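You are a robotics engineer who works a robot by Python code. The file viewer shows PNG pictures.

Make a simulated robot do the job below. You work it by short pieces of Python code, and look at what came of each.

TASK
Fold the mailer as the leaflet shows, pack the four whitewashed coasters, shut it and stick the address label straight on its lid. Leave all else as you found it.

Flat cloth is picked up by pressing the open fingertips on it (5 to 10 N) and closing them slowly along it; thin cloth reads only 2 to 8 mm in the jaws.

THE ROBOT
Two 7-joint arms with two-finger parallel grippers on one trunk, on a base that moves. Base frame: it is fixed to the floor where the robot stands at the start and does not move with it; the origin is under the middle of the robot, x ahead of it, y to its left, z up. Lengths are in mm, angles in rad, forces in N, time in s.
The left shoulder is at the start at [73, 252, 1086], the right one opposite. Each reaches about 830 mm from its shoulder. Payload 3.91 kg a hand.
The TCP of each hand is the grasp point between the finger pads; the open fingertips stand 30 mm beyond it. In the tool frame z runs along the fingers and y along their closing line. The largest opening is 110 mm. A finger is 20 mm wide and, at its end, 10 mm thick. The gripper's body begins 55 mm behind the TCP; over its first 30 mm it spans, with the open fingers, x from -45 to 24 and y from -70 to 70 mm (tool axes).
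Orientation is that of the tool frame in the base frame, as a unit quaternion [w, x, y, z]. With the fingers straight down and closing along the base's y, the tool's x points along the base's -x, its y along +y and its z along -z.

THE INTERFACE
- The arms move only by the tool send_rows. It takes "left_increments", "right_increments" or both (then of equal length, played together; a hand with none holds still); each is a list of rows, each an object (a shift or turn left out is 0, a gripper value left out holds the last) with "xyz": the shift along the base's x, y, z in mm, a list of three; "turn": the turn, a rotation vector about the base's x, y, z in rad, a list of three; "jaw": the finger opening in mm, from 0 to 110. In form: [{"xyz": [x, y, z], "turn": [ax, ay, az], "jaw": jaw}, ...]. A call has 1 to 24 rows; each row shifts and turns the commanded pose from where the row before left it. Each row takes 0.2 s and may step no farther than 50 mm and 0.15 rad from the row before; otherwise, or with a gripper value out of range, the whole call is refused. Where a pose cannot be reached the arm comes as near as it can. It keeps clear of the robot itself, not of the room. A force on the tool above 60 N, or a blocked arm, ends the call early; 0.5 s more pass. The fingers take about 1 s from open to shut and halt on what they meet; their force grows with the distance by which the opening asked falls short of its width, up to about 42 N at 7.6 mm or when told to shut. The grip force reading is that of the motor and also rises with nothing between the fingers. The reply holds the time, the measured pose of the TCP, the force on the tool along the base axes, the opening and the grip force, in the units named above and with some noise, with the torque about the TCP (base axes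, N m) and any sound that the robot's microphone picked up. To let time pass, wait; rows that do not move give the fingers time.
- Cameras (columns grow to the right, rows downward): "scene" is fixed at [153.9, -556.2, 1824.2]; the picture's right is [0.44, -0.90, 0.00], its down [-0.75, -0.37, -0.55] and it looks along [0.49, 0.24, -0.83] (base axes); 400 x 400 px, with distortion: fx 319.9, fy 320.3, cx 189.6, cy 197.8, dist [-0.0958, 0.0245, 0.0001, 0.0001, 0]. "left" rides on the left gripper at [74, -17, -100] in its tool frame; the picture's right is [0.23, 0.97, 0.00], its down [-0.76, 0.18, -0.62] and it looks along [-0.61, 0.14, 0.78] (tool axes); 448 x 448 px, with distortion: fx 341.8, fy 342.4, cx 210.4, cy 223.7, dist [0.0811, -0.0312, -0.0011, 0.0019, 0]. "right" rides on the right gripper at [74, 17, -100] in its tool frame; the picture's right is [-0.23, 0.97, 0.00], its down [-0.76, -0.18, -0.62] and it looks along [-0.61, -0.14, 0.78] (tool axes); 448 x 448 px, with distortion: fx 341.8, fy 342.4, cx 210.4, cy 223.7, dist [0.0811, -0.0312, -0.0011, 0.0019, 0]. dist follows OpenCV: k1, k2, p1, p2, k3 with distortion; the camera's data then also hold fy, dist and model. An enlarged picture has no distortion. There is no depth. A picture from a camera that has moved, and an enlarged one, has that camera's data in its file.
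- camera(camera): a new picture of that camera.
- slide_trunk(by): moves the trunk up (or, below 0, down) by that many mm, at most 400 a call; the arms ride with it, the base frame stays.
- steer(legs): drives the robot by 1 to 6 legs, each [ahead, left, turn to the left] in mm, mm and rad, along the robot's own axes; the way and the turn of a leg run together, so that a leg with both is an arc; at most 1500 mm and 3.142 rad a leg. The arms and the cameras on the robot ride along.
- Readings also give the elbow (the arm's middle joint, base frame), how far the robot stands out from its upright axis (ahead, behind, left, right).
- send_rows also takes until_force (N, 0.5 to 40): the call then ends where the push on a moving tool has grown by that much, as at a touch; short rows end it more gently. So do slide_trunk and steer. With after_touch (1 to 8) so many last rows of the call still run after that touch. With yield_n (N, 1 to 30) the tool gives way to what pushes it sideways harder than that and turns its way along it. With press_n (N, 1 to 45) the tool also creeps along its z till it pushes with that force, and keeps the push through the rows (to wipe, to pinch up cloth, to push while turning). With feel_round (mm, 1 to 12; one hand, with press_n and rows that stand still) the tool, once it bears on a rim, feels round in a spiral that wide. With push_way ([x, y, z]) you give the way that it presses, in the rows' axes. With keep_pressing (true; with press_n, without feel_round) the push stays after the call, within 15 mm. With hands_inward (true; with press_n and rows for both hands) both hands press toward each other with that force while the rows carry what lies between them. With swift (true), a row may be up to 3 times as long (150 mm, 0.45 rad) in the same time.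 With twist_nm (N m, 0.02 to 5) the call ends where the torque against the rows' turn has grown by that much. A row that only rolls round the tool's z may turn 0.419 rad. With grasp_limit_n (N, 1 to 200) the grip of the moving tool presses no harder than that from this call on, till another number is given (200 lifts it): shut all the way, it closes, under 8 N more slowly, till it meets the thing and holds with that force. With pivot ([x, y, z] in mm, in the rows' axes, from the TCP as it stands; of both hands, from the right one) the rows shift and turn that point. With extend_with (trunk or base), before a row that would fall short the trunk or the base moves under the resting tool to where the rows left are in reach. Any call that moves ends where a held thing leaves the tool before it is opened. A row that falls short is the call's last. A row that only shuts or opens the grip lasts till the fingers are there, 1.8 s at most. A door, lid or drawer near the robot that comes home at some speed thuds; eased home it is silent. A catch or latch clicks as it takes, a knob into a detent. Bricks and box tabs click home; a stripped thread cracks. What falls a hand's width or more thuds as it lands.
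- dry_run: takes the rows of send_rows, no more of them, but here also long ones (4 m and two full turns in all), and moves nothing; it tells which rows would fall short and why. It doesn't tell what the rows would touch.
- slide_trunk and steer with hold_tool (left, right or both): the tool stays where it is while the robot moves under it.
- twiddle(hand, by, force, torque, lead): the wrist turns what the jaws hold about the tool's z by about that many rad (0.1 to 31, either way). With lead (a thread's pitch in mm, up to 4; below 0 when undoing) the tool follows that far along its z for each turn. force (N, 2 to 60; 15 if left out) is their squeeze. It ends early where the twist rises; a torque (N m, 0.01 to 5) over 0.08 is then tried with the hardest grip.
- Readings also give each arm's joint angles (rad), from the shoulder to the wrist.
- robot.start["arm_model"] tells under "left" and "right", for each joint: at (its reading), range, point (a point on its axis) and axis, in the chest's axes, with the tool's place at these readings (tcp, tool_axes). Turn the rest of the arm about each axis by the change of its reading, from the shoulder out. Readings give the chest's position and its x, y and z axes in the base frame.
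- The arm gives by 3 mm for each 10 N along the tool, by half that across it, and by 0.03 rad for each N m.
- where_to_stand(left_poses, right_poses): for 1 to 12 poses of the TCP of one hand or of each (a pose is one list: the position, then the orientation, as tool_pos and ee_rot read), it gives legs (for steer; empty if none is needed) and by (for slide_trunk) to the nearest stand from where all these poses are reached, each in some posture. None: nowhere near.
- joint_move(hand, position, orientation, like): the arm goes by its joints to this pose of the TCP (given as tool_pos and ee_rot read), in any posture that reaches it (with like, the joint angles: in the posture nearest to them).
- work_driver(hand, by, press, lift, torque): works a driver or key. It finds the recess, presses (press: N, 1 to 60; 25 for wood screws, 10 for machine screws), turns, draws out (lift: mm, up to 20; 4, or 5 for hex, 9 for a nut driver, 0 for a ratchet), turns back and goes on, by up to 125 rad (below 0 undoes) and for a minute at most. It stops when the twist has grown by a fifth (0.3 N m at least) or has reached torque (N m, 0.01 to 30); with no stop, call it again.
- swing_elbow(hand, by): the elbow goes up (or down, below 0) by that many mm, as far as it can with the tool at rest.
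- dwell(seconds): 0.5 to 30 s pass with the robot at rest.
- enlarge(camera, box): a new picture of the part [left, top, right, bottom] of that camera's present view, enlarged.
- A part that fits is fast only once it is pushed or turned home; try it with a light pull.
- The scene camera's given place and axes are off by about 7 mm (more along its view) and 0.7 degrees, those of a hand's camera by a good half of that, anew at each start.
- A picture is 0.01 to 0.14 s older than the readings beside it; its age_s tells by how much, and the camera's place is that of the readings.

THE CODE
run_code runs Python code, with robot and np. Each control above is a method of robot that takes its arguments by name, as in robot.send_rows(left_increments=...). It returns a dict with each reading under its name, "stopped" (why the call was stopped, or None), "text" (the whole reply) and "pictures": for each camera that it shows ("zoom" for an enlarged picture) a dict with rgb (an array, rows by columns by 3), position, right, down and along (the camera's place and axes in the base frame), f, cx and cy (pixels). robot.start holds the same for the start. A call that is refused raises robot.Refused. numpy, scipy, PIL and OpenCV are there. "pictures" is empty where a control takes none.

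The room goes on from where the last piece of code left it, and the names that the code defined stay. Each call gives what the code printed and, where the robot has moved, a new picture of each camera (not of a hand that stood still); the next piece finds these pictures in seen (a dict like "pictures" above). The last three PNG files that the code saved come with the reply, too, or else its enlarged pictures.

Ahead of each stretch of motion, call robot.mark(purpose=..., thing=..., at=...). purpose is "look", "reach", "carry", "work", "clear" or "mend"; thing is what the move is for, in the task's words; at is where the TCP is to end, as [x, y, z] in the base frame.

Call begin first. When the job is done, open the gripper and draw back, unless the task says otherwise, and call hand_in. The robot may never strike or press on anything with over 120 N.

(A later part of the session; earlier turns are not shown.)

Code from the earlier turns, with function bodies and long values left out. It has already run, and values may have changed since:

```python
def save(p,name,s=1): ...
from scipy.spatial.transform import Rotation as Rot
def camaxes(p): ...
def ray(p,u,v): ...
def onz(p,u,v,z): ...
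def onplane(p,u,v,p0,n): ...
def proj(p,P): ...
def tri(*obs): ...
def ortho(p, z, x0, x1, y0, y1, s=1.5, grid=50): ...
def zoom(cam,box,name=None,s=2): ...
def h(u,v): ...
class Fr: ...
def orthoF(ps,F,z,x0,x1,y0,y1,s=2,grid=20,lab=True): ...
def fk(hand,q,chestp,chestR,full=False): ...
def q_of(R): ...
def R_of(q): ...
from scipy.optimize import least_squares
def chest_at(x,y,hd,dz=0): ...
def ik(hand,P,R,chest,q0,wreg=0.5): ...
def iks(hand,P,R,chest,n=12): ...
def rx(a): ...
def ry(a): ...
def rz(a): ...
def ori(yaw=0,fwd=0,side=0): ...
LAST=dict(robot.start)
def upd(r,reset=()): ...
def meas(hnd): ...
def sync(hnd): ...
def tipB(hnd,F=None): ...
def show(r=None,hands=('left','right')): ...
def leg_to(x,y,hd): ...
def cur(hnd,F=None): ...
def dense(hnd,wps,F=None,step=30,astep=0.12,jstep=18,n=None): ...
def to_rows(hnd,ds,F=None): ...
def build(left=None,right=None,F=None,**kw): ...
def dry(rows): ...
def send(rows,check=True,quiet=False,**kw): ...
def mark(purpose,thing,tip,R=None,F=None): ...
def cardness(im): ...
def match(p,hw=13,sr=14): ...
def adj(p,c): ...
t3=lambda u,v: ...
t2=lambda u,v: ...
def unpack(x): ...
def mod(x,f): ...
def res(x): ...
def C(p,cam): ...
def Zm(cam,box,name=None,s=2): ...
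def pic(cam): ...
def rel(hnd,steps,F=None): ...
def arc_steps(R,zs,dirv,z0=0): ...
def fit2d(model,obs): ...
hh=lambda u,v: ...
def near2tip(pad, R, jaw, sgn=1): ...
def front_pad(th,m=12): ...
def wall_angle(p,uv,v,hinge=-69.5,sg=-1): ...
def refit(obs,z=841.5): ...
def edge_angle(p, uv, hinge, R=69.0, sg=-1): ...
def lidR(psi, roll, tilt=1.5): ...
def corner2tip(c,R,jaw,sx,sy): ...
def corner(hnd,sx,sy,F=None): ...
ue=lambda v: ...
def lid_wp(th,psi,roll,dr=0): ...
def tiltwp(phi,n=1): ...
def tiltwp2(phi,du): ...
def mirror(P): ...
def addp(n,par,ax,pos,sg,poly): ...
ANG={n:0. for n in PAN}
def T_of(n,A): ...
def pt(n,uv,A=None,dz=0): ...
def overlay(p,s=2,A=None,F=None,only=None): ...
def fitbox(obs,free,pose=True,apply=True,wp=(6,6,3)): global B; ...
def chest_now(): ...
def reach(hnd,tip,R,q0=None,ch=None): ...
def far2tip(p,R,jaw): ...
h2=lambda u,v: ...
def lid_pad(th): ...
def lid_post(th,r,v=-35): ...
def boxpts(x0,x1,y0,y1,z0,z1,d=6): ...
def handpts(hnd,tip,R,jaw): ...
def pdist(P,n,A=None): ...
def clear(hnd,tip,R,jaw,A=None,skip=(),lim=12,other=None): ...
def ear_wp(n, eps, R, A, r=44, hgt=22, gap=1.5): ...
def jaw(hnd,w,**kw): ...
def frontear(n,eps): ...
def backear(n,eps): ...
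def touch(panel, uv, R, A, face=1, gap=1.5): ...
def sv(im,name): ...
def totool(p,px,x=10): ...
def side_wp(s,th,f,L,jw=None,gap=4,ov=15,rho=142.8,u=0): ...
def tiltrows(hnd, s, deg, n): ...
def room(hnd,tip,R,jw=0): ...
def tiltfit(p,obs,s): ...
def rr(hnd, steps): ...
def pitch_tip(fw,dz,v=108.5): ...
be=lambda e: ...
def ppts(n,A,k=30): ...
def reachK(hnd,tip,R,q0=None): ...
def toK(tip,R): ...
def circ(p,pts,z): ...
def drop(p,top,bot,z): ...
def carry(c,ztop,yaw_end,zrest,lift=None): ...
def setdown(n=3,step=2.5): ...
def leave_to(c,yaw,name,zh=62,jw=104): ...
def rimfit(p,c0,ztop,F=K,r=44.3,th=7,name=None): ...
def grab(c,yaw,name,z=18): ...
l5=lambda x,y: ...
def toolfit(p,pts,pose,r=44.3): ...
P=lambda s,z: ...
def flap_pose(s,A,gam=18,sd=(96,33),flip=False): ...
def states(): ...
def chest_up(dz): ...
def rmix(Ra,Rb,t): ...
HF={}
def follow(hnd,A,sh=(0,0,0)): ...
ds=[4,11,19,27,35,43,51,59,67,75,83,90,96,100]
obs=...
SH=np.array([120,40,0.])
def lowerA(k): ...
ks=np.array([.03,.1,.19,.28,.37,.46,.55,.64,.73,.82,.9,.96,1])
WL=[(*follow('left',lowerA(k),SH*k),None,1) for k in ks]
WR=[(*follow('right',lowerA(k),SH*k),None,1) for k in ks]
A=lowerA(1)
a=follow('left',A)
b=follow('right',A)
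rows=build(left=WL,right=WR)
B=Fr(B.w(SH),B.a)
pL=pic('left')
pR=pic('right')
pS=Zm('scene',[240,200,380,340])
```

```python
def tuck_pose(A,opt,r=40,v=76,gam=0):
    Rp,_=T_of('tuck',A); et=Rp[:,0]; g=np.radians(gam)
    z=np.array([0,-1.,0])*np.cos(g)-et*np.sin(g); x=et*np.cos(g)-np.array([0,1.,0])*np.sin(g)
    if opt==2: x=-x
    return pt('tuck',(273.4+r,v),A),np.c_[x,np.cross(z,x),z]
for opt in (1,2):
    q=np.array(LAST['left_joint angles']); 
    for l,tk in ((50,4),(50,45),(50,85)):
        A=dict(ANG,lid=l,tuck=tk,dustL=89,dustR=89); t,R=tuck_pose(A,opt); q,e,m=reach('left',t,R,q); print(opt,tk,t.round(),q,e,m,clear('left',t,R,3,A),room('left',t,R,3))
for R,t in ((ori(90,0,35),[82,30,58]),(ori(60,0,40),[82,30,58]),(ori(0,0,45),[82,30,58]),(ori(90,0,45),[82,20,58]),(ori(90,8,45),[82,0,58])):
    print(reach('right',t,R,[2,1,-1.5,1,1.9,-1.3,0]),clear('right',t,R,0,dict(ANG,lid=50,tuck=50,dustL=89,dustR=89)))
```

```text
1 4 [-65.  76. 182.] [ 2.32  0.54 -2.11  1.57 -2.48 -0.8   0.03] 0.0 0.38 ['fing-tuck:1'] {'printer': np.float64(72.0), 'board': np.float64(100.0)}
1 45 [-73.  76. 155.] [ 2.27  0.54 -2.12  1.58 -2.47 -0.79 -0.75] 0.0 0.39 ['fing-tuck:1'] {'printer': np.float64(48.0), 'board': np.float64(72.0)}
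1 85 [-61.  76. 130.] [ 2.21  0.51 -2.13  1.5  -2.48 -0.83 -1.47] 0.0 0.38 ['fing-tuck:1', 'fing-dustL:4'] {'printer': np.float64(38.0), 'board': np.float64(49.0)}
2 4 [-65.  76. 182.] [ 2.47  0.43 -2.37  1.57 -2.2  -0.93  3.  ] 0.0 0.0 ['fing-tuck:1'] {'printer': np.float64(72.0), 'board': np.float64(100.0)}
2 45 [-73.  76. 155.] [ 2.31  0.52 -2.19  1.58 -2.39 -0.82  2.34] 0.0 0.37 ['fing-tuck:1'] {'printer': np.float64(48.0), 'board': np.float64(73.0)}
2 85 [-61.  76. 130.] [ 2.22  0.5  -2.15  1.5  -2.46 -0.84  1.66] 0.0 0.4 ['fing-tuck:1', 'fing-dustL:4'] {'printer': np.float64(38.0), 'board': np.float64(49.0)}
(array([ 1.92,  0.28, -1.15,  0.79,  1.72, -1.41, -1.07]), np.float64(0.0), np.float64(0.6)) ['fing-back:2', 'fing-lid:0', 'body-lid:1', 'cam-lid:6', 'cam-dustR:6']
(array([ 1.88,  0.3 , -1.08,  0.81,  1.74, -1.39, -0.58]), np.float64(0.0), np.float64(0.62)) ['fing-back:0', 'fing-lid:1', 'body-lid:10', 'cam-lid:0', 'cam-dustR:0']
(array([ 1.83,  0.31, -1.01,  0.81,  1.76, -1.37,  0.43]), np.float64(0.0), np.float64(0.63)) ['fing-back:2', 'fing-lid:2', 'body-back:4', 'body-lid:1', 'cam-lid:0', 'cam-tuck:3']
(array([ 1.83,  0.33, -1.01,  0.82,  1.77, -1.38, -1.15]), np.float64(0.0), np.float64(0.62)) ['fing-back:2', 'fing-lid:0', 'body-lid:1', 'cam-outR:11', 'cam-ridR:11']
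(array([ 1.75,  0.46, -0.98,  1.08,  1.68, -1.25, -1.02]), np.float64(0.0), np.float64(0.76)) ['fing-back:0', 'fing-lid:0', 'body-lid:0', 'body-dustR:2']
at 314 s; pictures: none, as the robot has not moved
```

```python
mark('clear','mailer dust flaps',cur('left')[0]+[-35,8,12],cur('left')[1])
rows={'left':rr('left',[([0,1.5,1],None,12),([0,3,1],None,24),([0,0,0],)])['left'],'right':rr('right',[([0,-1.5,0.5],None,12),([0,-3,0.5],None,24),([0,0,0],)])['right']}
r=send(rows)
ANG.update(dustL=89,dustR=89)
pL=pic('left'); pR=pic('right'); sv(overlay(pL),'a.png'); sv(overlay(pR),'b.png'); pS=Zm('scene',[240,200,380,340]); sv(overlay(pS),'c.png')
```

```text
stopped: None ["left joints allow a turn about the tool's z of: [1.571, -0.873]", "right joints allow a turn about the tool's z of: [2.793, -5.411]"]
  left tip [-25.1 103.   95.1] z [ 0.94  0.02 -0.33] y [ 0.08 -0.99  0.14] F [-0.3  0.5  0.1] jaw 24.0 g 0.0 q [ 2.37  0.12 -2.09  1.97 -2.7   1.52  2.29]
  right tip [ -26.3 -102.2   95.9] z [ 0.94 -0.03 -0.33] y [0.08 0.98 0.16] F [-0.3  0.1  0.6] jaw 24.1 g 0.0 q [ 2.05  0.87 -1.82  2.32  0.1  -1.5   1.91]
at 315 s; pictures: scene, right, left, a.png, b.png, c.png
```

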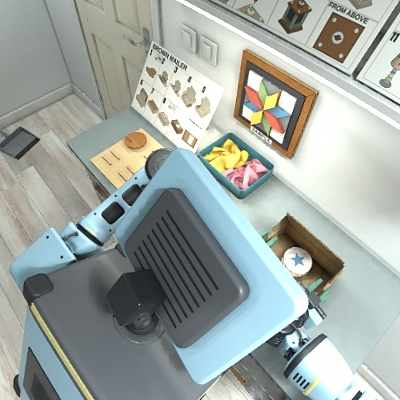

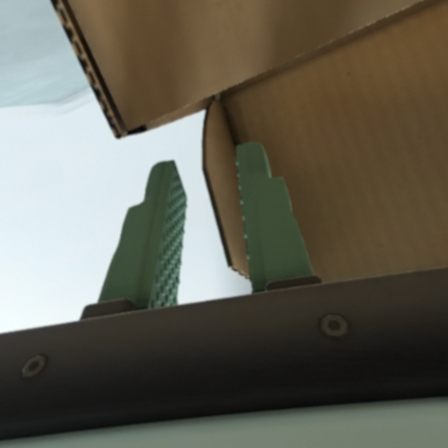

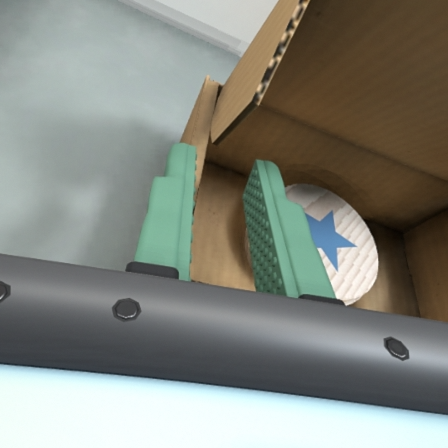

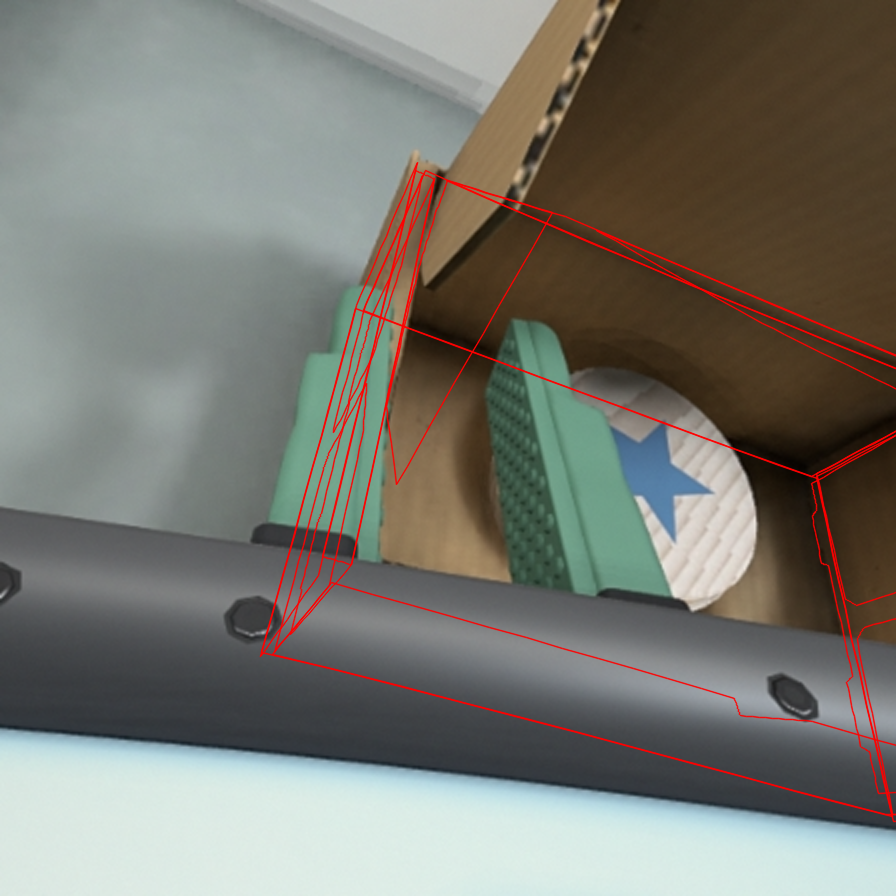

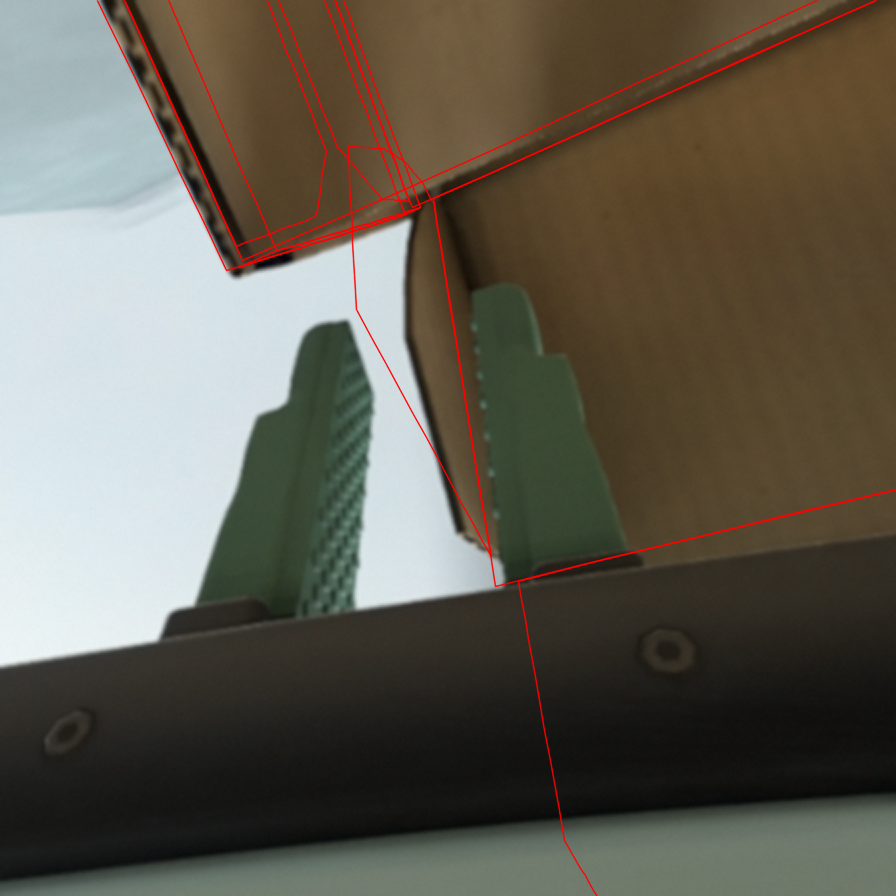

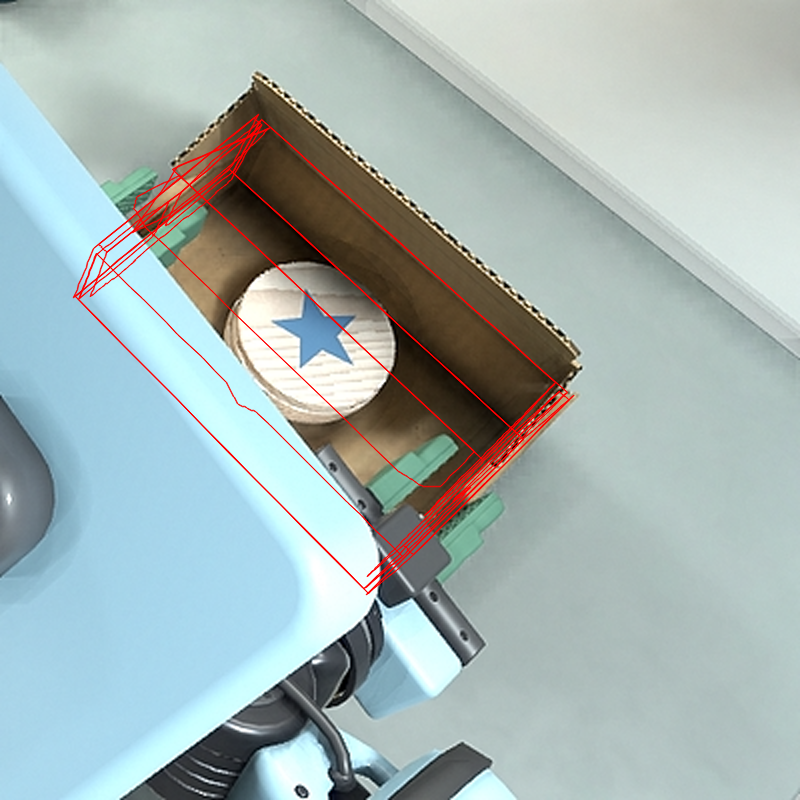

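```python
ANG.update(lid=22)
obs=[('dustL',(245.5,162.5),pL,hh(517,200)),('dustL',(197.5,162.5),pL,hh(426,285)),('dustR',(245.5,-162.5),pR,hh(461,533)),('dustR',(197.5,-162.5),pR,hh(409,342)),
('dustL',(245.5,162.5),pS,hh(173,163)),('dustR',(245.5,-162.5),pS,hh(493,465)),('outR',(70.8,-183.3),pS,hh(576,396)),('outR',(-70.8,-183.3),pR,hh(233,274)),('outL',(70.8,183.3),pL,hh(417,155)),('floor',(68,-105.8),pL,hh(810,476))]
fitbox(obs,['lid','dustL','dustR','back'],apply=False)
fitbox(obs,['lid','dustL','dustR'],apply=True)
sv(overlay(pL),'a.png'); sv(overlay(pS),'c.png')
z1=Zm('left',[190,60,280,150],'b.png')
```

```text
shift [ 1.8 -0.3 -0.7] {'lid': np.float64(25.0), 'dustL': np.float64(85.1), 'dustR': np.float64(85.2), 'back': np.float64(91.5)} res [[-1.4, 1.0], [0.9, 1.7], [0.4, 1.5], [-0.8, -1.2], [0.9, -1.8], [0.3, -0.7], [0.0, 0.2], [-0.2, -0.8], [1.9, 0.9], [-2.5, 0.1]]
shift [ 1.  -0.1 -0.7] {'lid': np.float64(27.4), 'dustL': np.float64(85.3), 'dustR': np.float64(85.0)} res [[-1.6, 1.0], [0.9, 1.3], [0.2, 0.4], [-0.9, -2.1], [1.5, -1.9], [0.8, -1.1], [-0.7, 0.6], [-0.4, -0.7], [1.6, 1.4], [-2.5, 0.8]]
at 315 s; pictures: a.png, c.png, b.png
```

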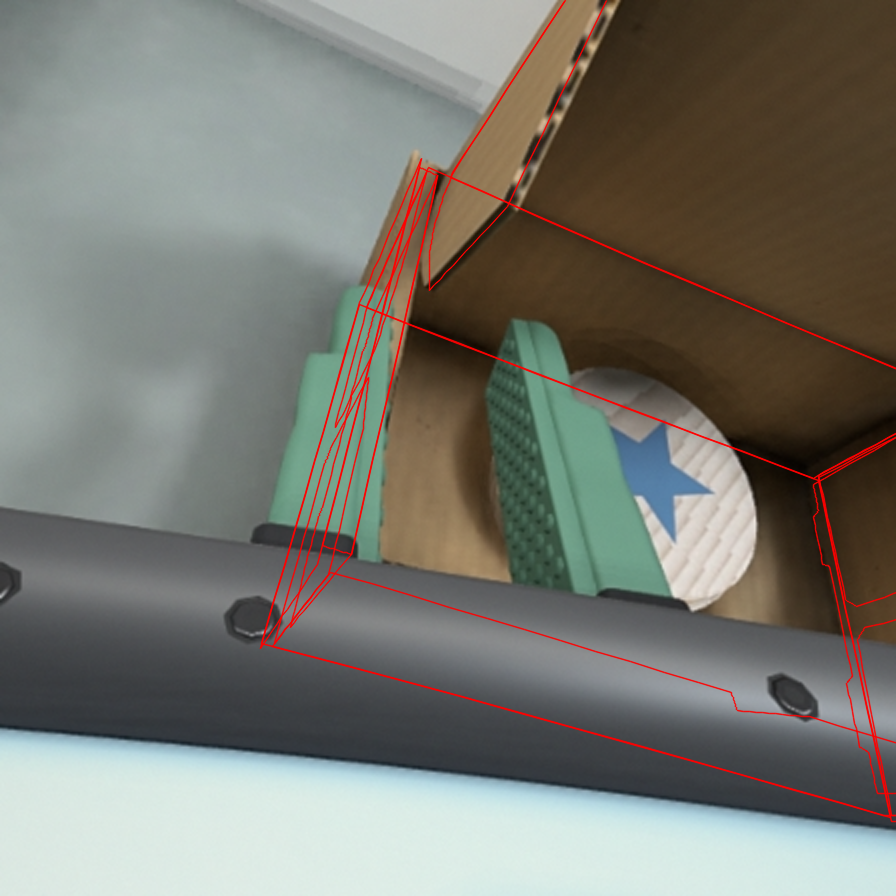

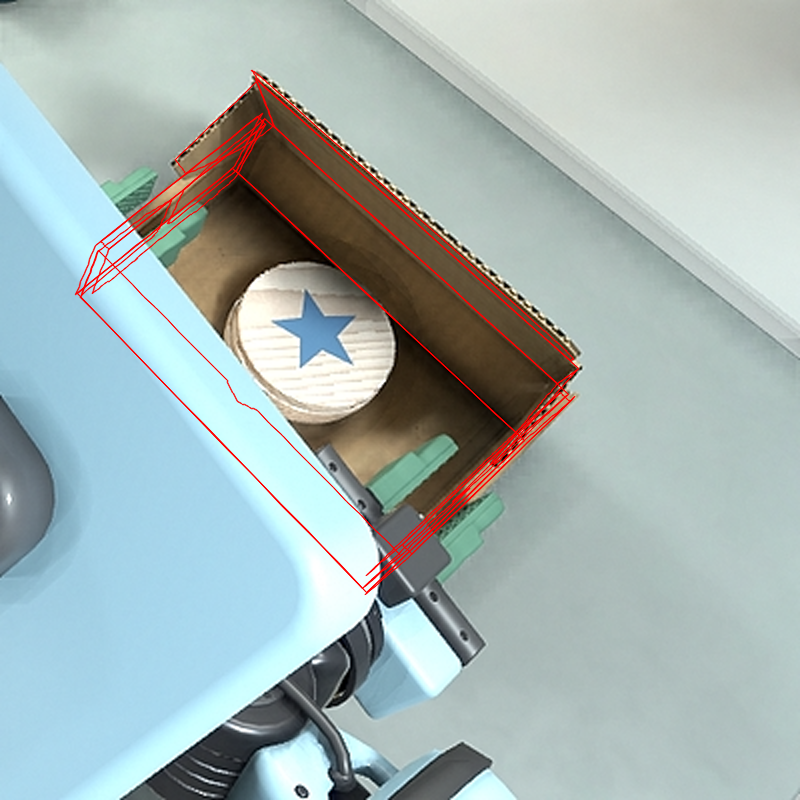

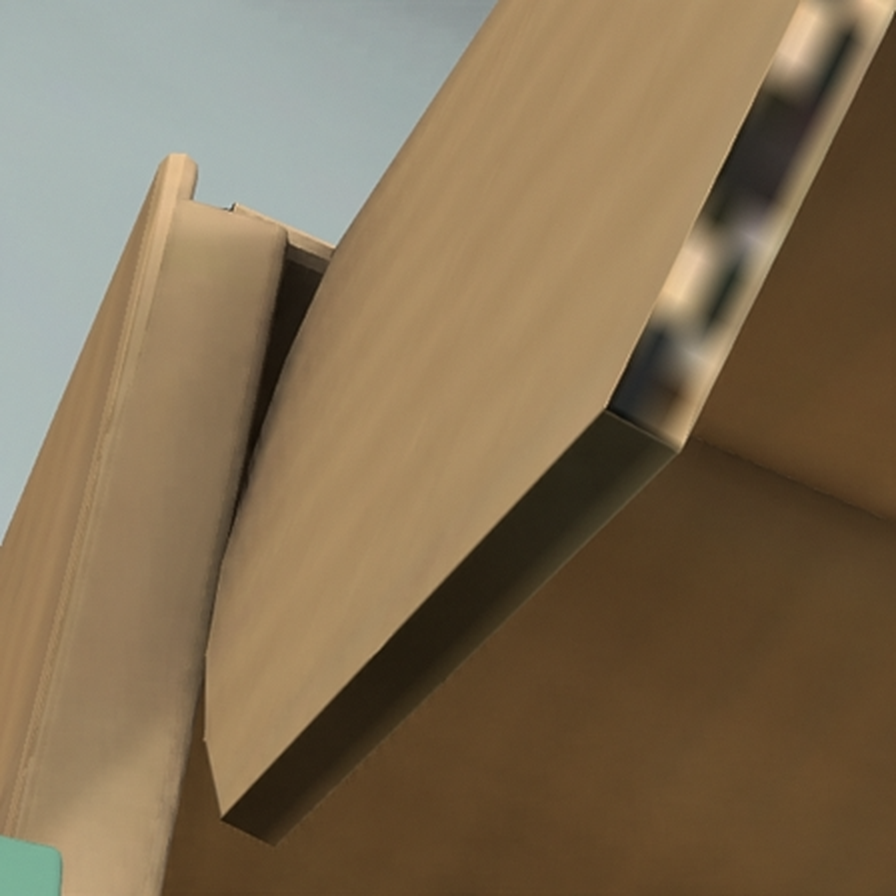

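```python
t0l,R0l,_=cur('left'); t0r,R0r,_=cur('right')
tp,Rp_=tuck_pose(ANG,1,r=38,v=120)
RB=ori(12,0,55); tb=np.array([91,-48,57.])
WL=[(t0l-R0l[:,2]*22+[0,3,2],R0l,None,1),([-62,135,125],rmix(R0l,Rp_,.15),None,2),([-55,158,180],rmix(R0l,Rp_,.55),None,5),(tp+[-6,18,-2],rmix(R0l,Rp_,.92),None,5),(tp,Rp_,None,1)]
WR=[(t0r-R0r[:,2]*22+[0,-3,2],R0r,None,1),([-50,-150,108],rmix(R0r,RB,.14),16,2),([20,-180,105],rmix(R0r,RB,.55),0,5),([96,-135,85],rmix(R0r,RB,.9),0,4),(tb,RB,0,3)]
DL=dense('left',WL); DR=dense('right',WR); DL+=[DL[-1]]*(len(DR)-len(DL))
for a,b in zip(DL,DR): print(a[0].round(),clear('left',*a,other=('right',*b)),b[0].round(),clear('right',*b))
rows=build(left=WL,right=WR); print(dry(rows),[ (round(max(np.linalg.norm(x_['xyz']) for x_ in v)),round(max(np.linalg.norm(x_.get('turn',[0])) for x_ in v),3)) for v in rows.values()])
print(reach('right',tb,RB,[2,1,-1.5,1,1.9,-1.3,0]))
```

```text
[-48. 105. 104.] [] [ -47. -105.  105.] []
[-55. 120. 115.] [] [ -48. -127.  107.] []
[-62. 135. 125.] [] [ -50. -150.  108.] []
[-61. 140. 136.] [] [ -36. -156.  107.] []
[-59. 144. 147.] [] [ -22. -162.  107.] []
[-58. 149. 158.] [] [  -8. -168.  106.] []
[-56. 153. 169.] [] [   6. -174.  106.] []
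[-55. 158. 180.] [] [  20. -180.  105.] []
[-47. 154. 188.] [] [  39. -169.  100.] []
[-40. 150. 197.] [] [  58. -158.   95.] []
[-32. 146. 205.] [] [  77. -146.   90.] []
[-24. 142. 213.] [] [  96. -135.   85.] []
[-17. 138. 221.] [] [  94. -106.   76.] []
[-11. 120. 223.] [] [ 93. -77.  66.] ['fing-back:11', 'fing-lid:11']
[-11. 120. 223.] [] [ 91. -48.  57.] ['fing-back:9', 'fing-lid:9']
(15, 'left hand would fall short: row 4, 5, 6, 7, 8, 9, 10, 11, 12, 13, 14 (row 4: joint 3, 5 at its end (1 is at the shoulder); short by 13.0 mm and 0.157 rad; another posture of the arm reaches the last pose; with extend_with the robot looks for a place from which the rows are in reach)') [(23, np.float64(0.148)), (30, np.float64(0.125))]
(array([ 1.75,  0.4 , -0.82,  0.71,  1.84, -1.47,  0.01]), np.float64(0.0), np.float64(0.54))
at 315 s; pictures: scene
```

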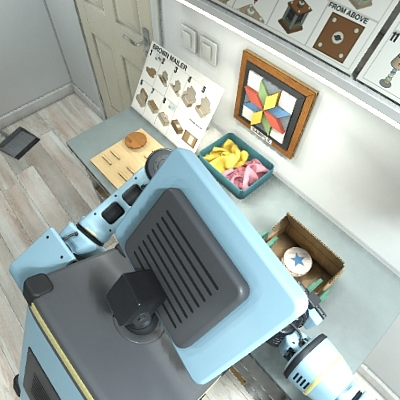

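```python
def poseq(hnd,q):
    p,R=fk(hnd,q,*chest_now()); return B.l(p+30*R[:,2]),B.R.T@R
def ikq(hnd,t,R,q0):
    Rw=B.R@R; return ik(hnd,B.w(t)-30*Rw[:,2],Rw,chest_now(),np.array(q0,float))
qa=np.array(LAST['left_joint angles']); qb,e,m=ikq('left',tp,Rp_,[2.3,.5,-2.1,1.6,-2.48,-.8,.4]); print(qb.round(2),e,m)
path=[t0l,t0l-R0l[:,2]*22+[0,3,2],[-62,135,125],[-55,158,180],tp+[-6,18,-2],tp]; fr=[0,0,.13,.52,.93,1]; cnt=[1,2,6,6,1]
WL=[]
Rc=poseq('left',qa)[1].T@R0l
for i,n in enumerate(cnt):
    for k in range(1,n+1):
        f=fr[i]+(fr[i+1]-fr[i])*k/n; t=np.array(path[i])+(np.array(path[i+1])-path[i])*k/n
        WL.append((t,poseq('left',qa+(qb-qa)*f)[1]@rmix(Rc,np.eye(3),f),None,1))
DL=dense('left',WL); print([clear('left',*a) for a in DL])
rows=build(left=WL,right=WR); print(dry(rows),[ (round(max(np.linalg.norm(x_['xyz']) for x_ in v)),round(max(np.linalg.norm(x_.get('turn',[0])) for x_ in v),3)) for v in rows.values()])
```

```text
[ 2.36  0.5  -2.13  1.28 -2.56 -1.02  0.64] 0.0009990136909344583 0.2981446597787092
[[], [], [], [], [], [], [], [], [], [], [], [], [], [], [], []]
(16, 'every row is in reach') [(23, np.float64(0.177)), (30, np.float64(0.125))]
at 315 s; pictures: scene
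```

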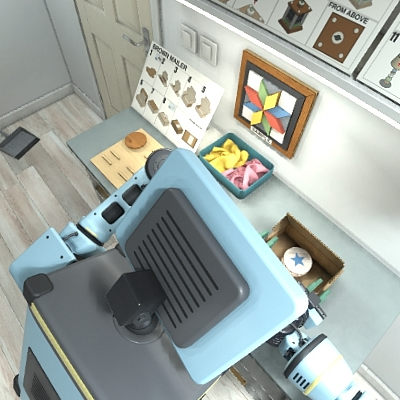

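```python
def resample(hnd,W,step=42,astep=0.138):
    D=[cur(hnd)]+dense(hnd,W); c=[0]
    for a,b in zip(D[:-1],D[1:]): c.append(c[-1]+max(np.linalg.norm(b[0]-a[0])/step,np.linalg.norm(Rot.from_matrix(b[1]@a[1].T).as_rotvec())/astep,1e-3))
    n=int(np.ceil(c[-1])); out=[]
    for x in np.linspace(0,c[-1],n+1)[1:]:
        i=min(np.searchsorted(c,x-1e-9)-1,len(D)-2); f=(x-c[i])/(c[i+1]-c[i]); a,b=D[i],D[i+1]
        out.append((a[0]+(b[0]-a[0])*f,rmix(a[1],b[1],f),round(a[2]+(b[2]-a[2])*f,1),1))
    return out
WL2=resample('left',WL,step=25); print(len(WL2),[clear('left',*a[:3]) for a in WL2])
rows=build(left=WL2,right=WR); print(dry(rows))
mark('reach','mailer tuck flap',tp,Rp_)
r=send(rows)
pL=pic('left'); pR=pic('right'); sv(overlay(pL),'a.png'); sv(overlay(pR),'b.png'); pS=Zm('scene',[240,200,380,340]); sv(overlay(pS),'c.png')
```

```text
17 [[], [], [], [], [], [], [], [], [], [], [], [], [], [], [], [], []]
(17, 'every row is in reach')
stopped: None ["left joints allow a turn about the tool's z of: [3.84, -2.443]", "right joints allow a turn about the tool's z of: [3.142, -2.967]"]
  left tip [-12.1 119.1 224.2] z [ 0.   -1.    0.01] y [-0.86 -0.   -0.52] F [-0.8  0.1 -0.4] jaw 24.0 g 0.0 q [ 2.4   0.49 -2.18  1.3  -2.51 -1.03  0.61]
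  right tip [ 89.7 -48.9  57.2] z [ 0.    0.82 -0.57] y [-0.2   0.56  0.8 ] F [-0.  -0.1  0.4] jaw 0.2 g 2.2 q [ 1.98  0.51 -1.51  0.75  2.45 -1.26 -0.09]
at 319 s; pictures: scene, right, left, a.png, b.png, c.png
```

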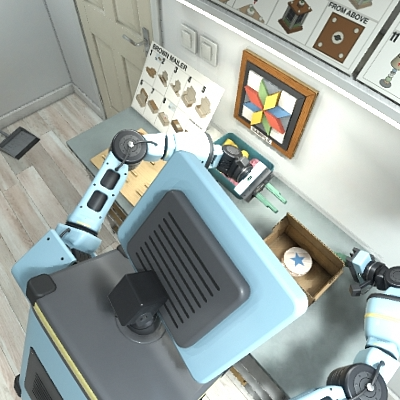

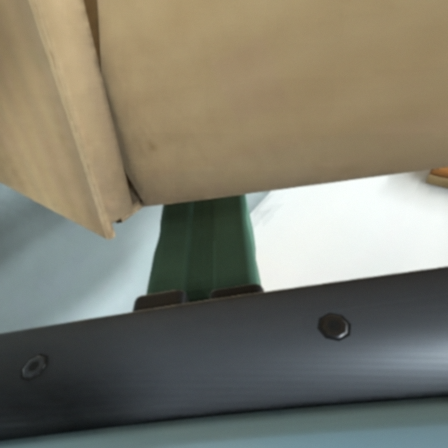

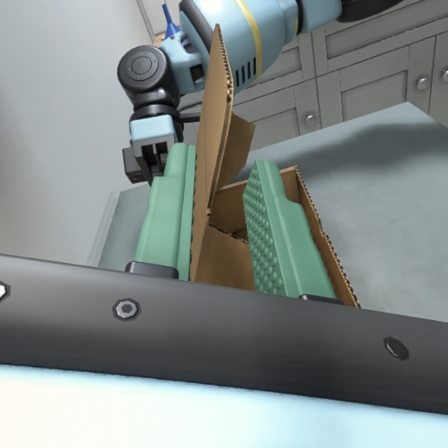

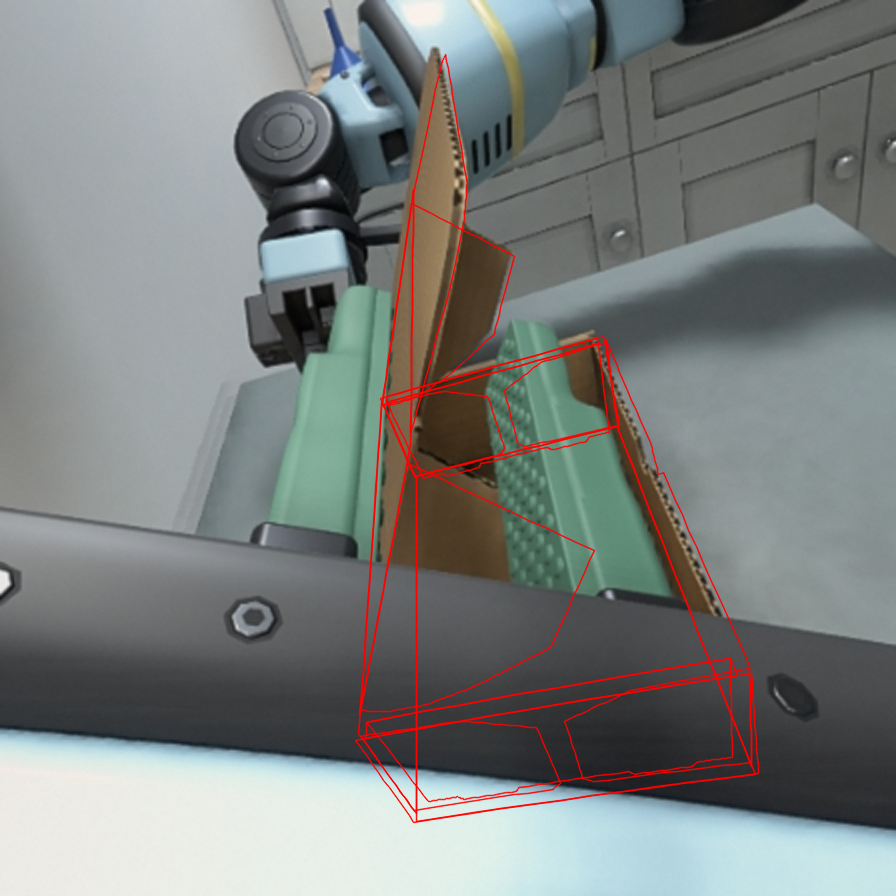

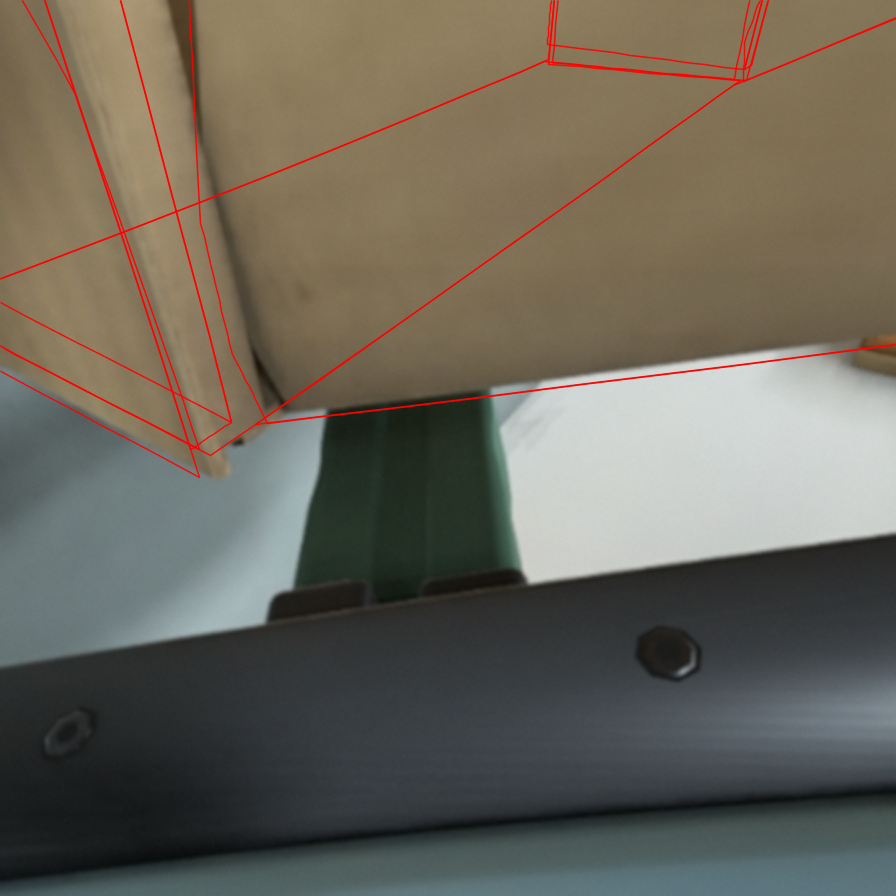

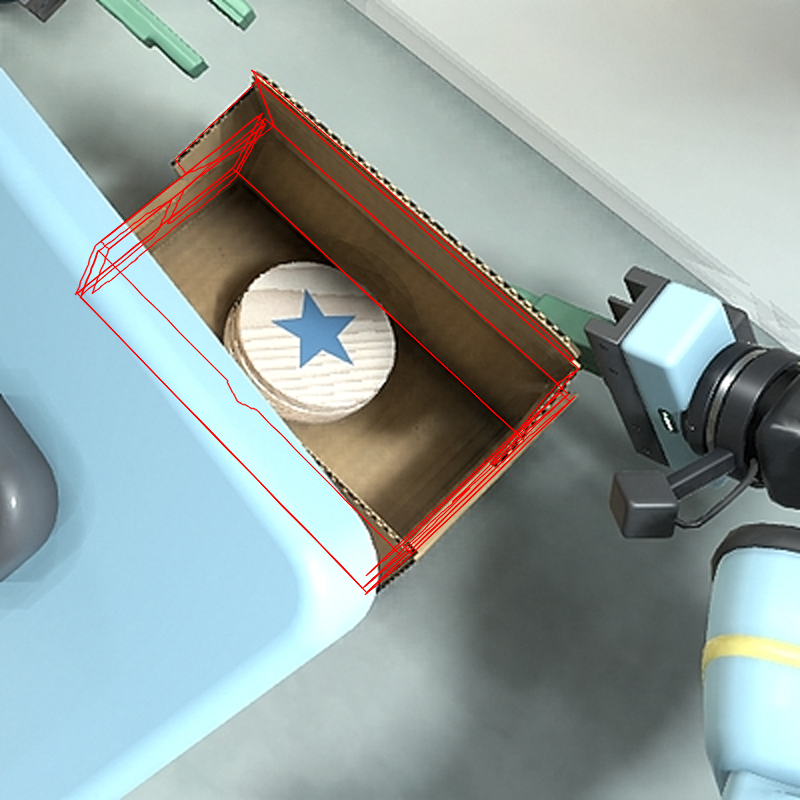

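```python
A1=dict(ANG,lid=ANG['lid']+0.3)
t1,R1=tuck_pose(A1,1,r=39,v=73)
mark('reach','mailer tuck flap',t1,R1)
r=send(build(left=[(t1+[0,18,0],R1,18,1),(t1,R1,13,1)]))
r=jaw('left',0); show(r,('left',))
t,R,_=cur('left'); Rp,tp_=T_of('tuck',ANG); print((Rp.T@(t-tp_)).round(1))
def seth(hnd,S):
    t,R,_=cur(hnd); Rp,tp_=T_of(S,ANG); HF[hnd]=(S,Rp.T@(t-tp_),Rp.T@R)
seth('left','tuck')
W=[(*follow('left',dict(ANG,lid=l,tuck=k)),None,1) for l,k in ((30,6),(33.5,10),(37,14.5),(40.5,19))]
mark('work','mailer tuck flap',W[-1][0],W[-1][1])
r=send(build(left=W)); print(LAST['left_moment'])
A=dict(ANG,lid=40.5,tuck=19,dustL=87,dustR=87)
pR=pic('right'); pS=Zm('scene',[240,200,380,340]); sv(overlay(pS,A=A),'c.png')
```

```text
stopped: None ["left joints allow a turn about the tool's z of: [3.84, -2.443]"]
  left tip [-10.2  73.4 224.4] z [-0. -1.  0.] y [-0.86 -0.   -0.51] F [ 0.6 -0.1  0.2] jaw 12.6 g 0.0 q [ 2.39  0.41 -2.14  1.29 -2.48 -0.95  0.6 ]
stopped: None ["left joints allow a turn about the tool's z of: [3.84, -2.443]"]
  left tip [-10.2  73.4 224. ] z [ 0.   -1.   -0.01] y [-0.86  0.   -0.51] F [-0.2  0.2 -0.2] jaw 2.4 g 14.6 q [ 2.4   0.41 -2.15  1.29 -2.48 -0.95  0.61]
[311.7  73.4   0.9]
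stopped: None ["left joints allow a turn about the tool's z of: [3.142, -3.142]"]
  left tip [-52.8  74.2 194. ] z [ 0.   -1.   -0.01] y [-0.52  0.   -0.86] F [-0.9 -0.6 -1.2] jaw 2.1 g 25.8 q [ 2.31  0.54 -2.04  1.51 -2.59 -0.8   0.06]
[0.14, 0.19, -0.01]
at 322 s; pictures: scene, left, c.png
```

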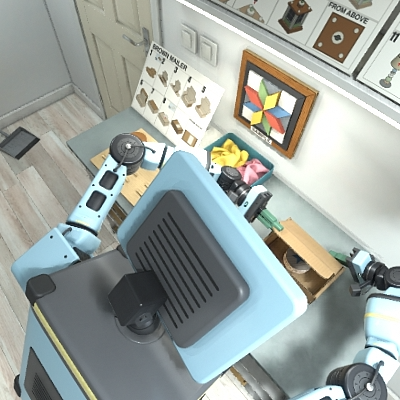

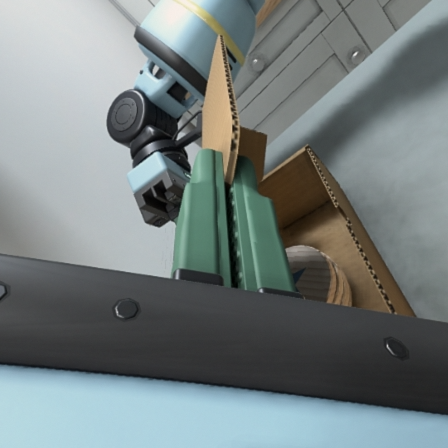

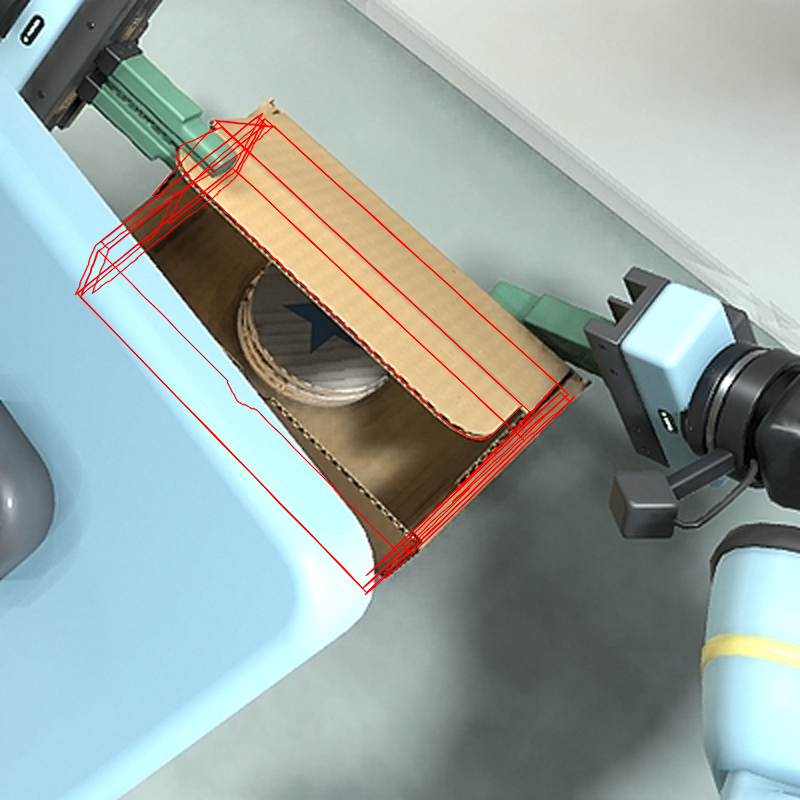

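```python
pL=pic('left'); save(pR,'b.png',2); zs=Zm('scene',[280,230,350,310],'a.png')
def boxfit2(obs,free,x0=None):
    def mk(x):
        A=dict(ANG); A.update({n:x[4+i] for i,n in enumerate(free)}); return A
    def W(x,n,uv):
        P=pt(n,uv,mk(x)); P0=np.array([-71,0,0]); return rz(x[2])@(P0+ry(-x[3])@(P-P0))+[x[0],x[1],0]
    def f(x):
        out=[]
        for n,uv,p,px in obs:
            Wd=B.w(W(x,n,uv)); out+=list((proj(p,Wd)[0]-px)/p['f']*np.linalg.norm(Wd-p['position']))
        return np.array(out+list(x[:3]/20))
    s=least_squares(f,[0,0,0,0]+(x0 or [ANG[n] for n in free])); print('du,dv,yaw,tip',s.x[:4].round(1),dict(zip(free,s.x[4:].round(1))),f(s.x)[:-3].reshape(-1,2).round(1).tolist()); return s.x,mk(s.x),(lambda n,uv:W(s.x,n,uv))
obs=[('outR',(70.8,-183.3),pS,hh(591,383)),('outL',(70.8,183.3),pS,hh(273,99)),('front',(-138.8,-110.5),pS,hh(413,540)),('lid',(273.4,-103),pS,hh(528,411)),('lid',(273.4,103),pS,hh(211,124)),('tuck',(336.3,-81),pS,hh(458,434)),
('outR',(-70.8,-183.3),pL,(308,146)),('dustR',(245.5,-162.5),pL,(267,134)),('tuck',(336.3,-81),pL,(222,37))]
x,A,Wf=boxfit2(obs,['lid','tuck'],[35,20])
```

```text
du,dv,yaw,tip [13.  -0.2  0.9  3. ] {'lid': np.float64(43.1), 'tuck': np.float64(12.3)} [[0.1, -2.3], [-0.2, 0.4], [2.0, 2.7], [2.4, 1.8], [0.9, 0.7], [-4.0, -5.2], [0.5, -2.9], [-0.3, 1.8], [0.8, -0.5]]
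at 322 s; pictures: b.png, a.png
```

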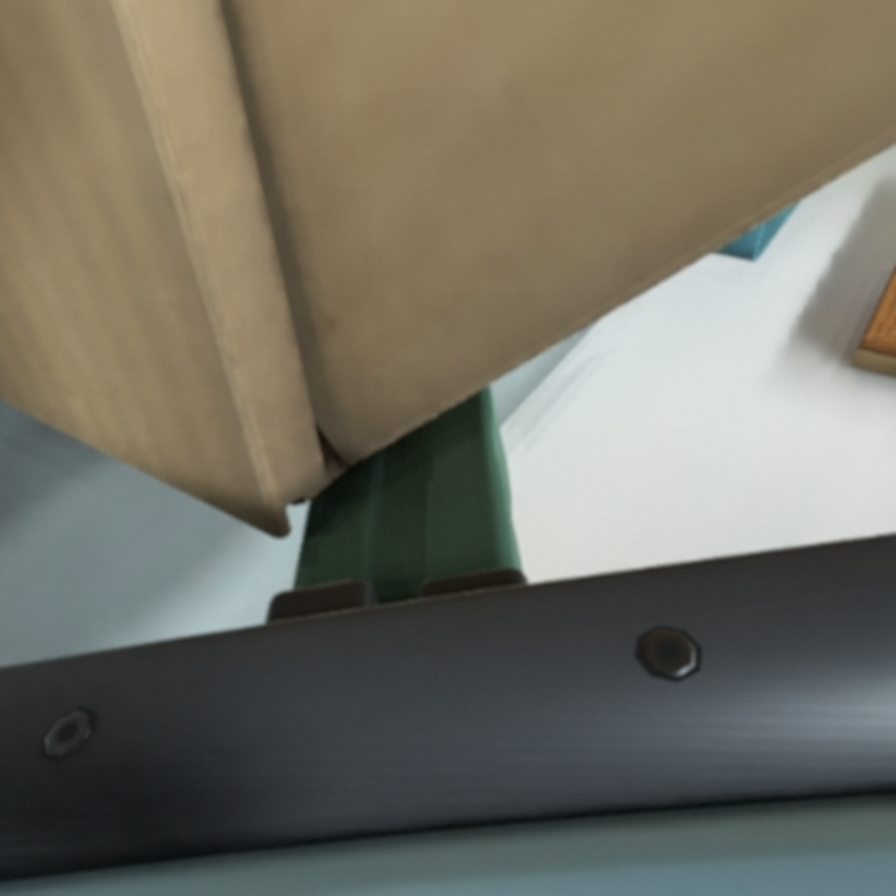

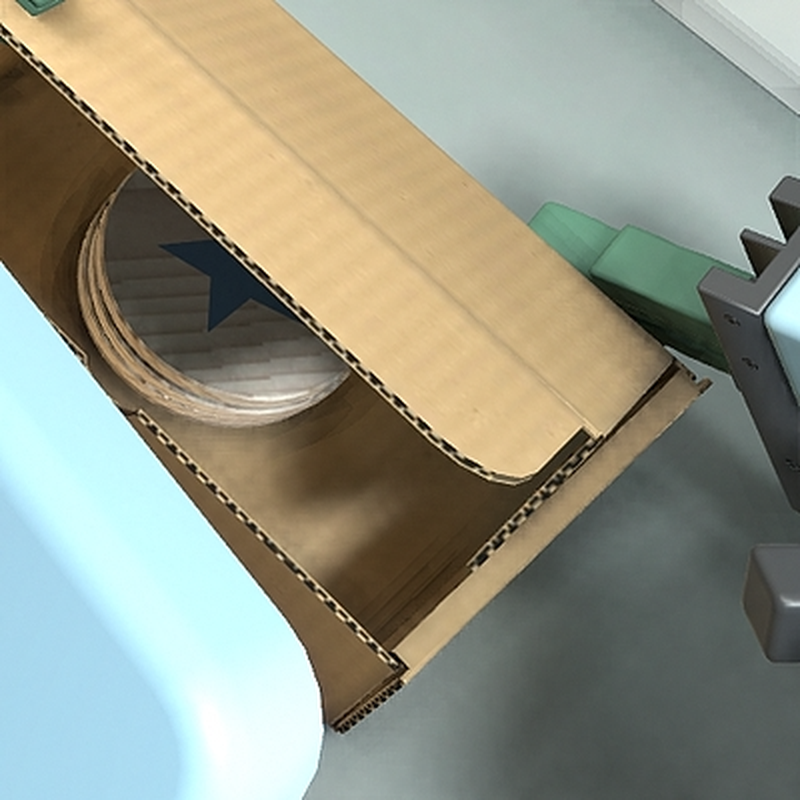

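```python
B=Fr(B.w([8,0,0]),B.a); ANG.update(dustL=88.5,dustR=88.5,back=90)
P=[(47,15),(51.5,17.5),(55,21),(57,26),(57,33.5),(57,41),(57,48.5),(57,56),(57,63.5),(57,71),(57,78),(57,83),(57,86)]
W=[(*follow('left',dict(ANG,lid=l,tuck=k)),None,1) for l,k in P]
A=dict(ANG,lid=57,tuck=86); print(clear('left',*W[-1][:2],3,A),room('left',*W[-1][:2],3))
mark('work','mailer tuck flap',W[-1][0],W[-1][1])
r=send(build(left=W)); show(None,('right',)); print(LAST['left_moment'])
pL=pic('left'); pR=pic('right'); pS=Zm('scene',[240,200,380,340]); sv(overlay(pS,A=A),'c.png'); sv(overlay(pL,A=A),'a.png')
```

```text
['fing-tuck:1', 'fing-dustL:3'] {'printer': np.float64(34.0), 'board': np.float64(34.0)}
stopped: None ["left joints allow a turn about the tool's z of: [1.571, -4.887]"]
  left tip [-68.2  73.4 114.2] z [ 0. -1. -0.] y [ 0.8  0.  -0.6] F [-0.1  0.   0.3] jaw 2.0 g 26.5 q [ 2.15  0.51 -2.05  1.47 -2.59 -0.82 -1.56]
  right tip [ 82.9 -48.5  56.1] z [ 0.    0.82 -0.57] y [-0.2   0.56  0.8 ] F [-0.5 -0.2 -0.3] jaw 0.2 g 1.7 q [ 1.98  0.5  -1.51  0.74  2.45 -1.27 -0.09]
[0.17, 0.12, -0.05]
at 325 s; pictures: scene, left, c.png, a.png
```

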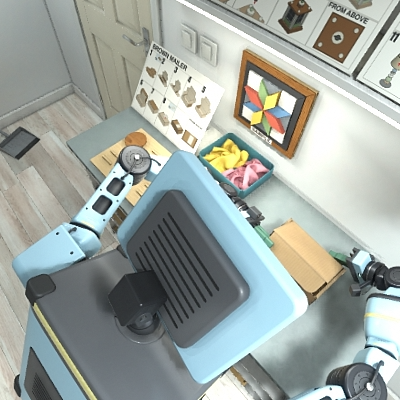

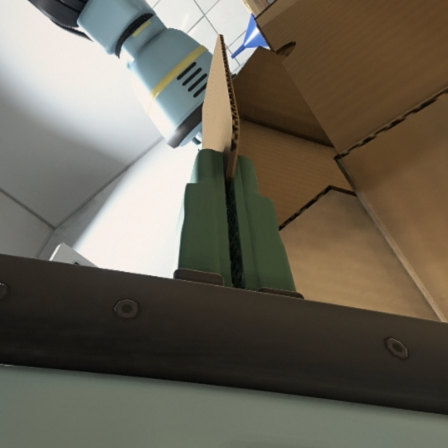

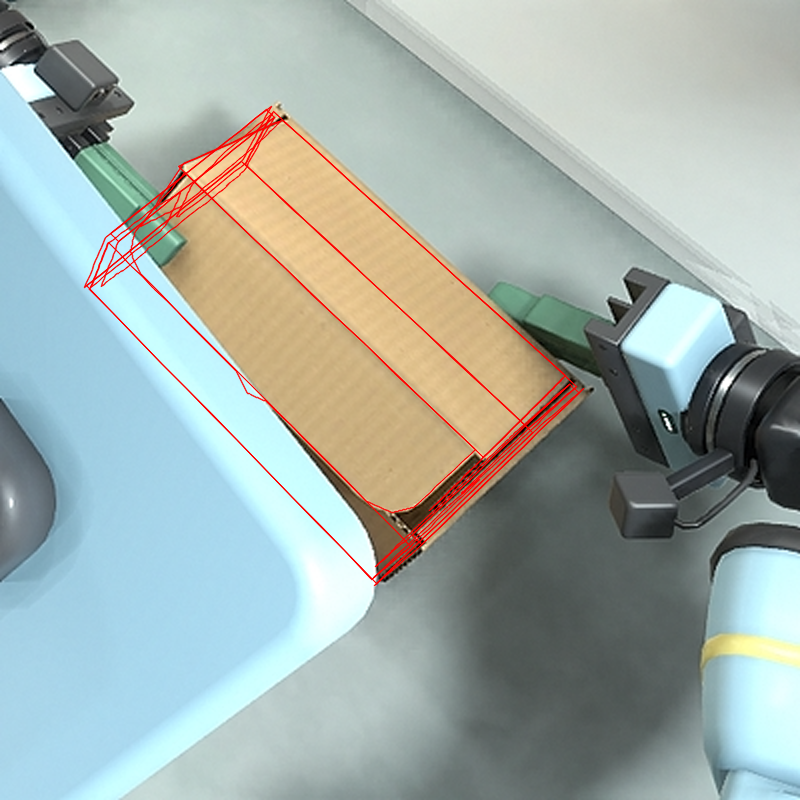

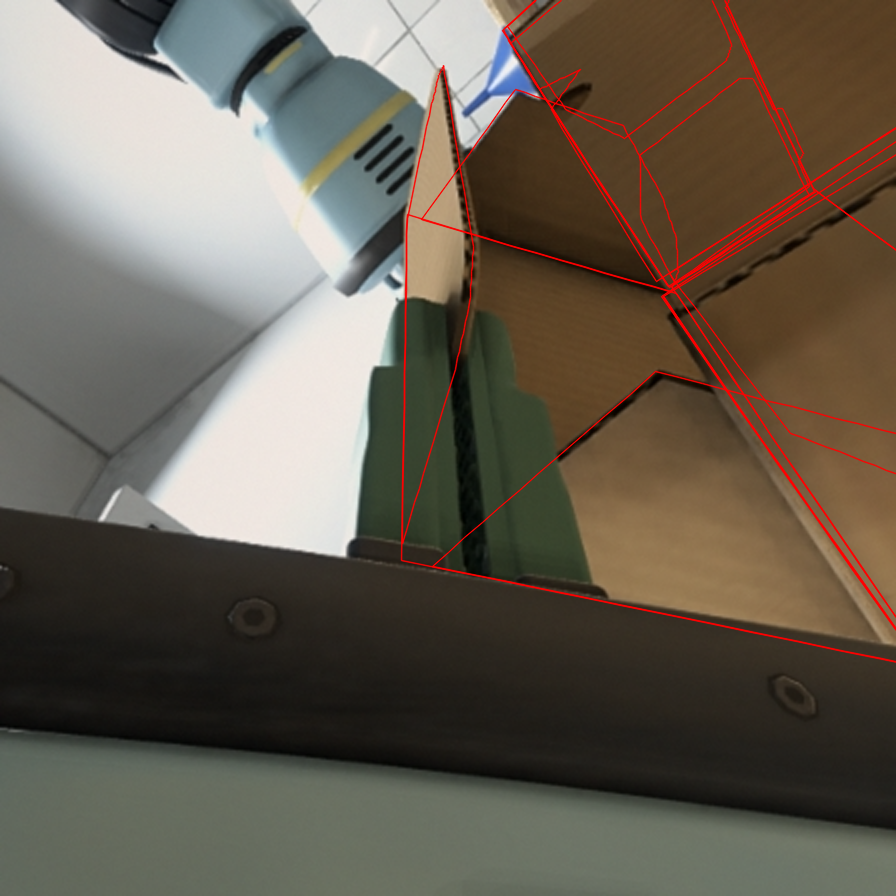

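```python
W=[(*follow('left',dict(ANG,lid=l,tuck=k)),None,1) for l,k in ((56.7,80),(56.2,72),(55.6,64),(55,57),(54.5,52))]
mark('clear','mailer tuck flap',W[-1][0]+[0,50,0],W[-1][1])
r=send(build(left=W)); print(LAST['left_moment'])
r=send(rr('left',[([0,0,0],None,8),([0,0,0],None,16),([0,0,0],None,30)]))
A=dict(ANG,lid=54.5,tuck=50)
pL=pic('left'); pR=pic('right'); pS=Zm('scene',[240,200,380,340]); sv(overlay(pS,A=A),'c.png'); sv(overlay(pL,A=A),'a.png')
```

```text
stopped: None ["left joints allow a turn about the tool's z of: [2.269, -4.189]"]
  left tip [-77.1  73.4 138. ] z [ 0.01 -1.   -0.  ] y [ 0.29  0.   -0.96] F [-0.9 -0.1  0.3] jaw 2.0 g 25.7 q [ 2.28  0.51 -2.16  1.55 -2.44 -0.82 -1.  ]
[0.05, 0.06, 0.0]
stopped: None ["left joints allow a turn about the tool's z of: [2.269, -4.189]"]
  left tip [-77.4  73.4 137.7] z [ 0.01 -1.   -0.  ] y [ 0.28  0.01 -0.96] F [-0.6  0.1  0.4] jaw 29.9 g 0.4 q [ 2.28  0.51 -2.16  1.55 -2.44 -0.82 -1.  ]
at 328 s; pictures: scene, left, c.png, a.png
```

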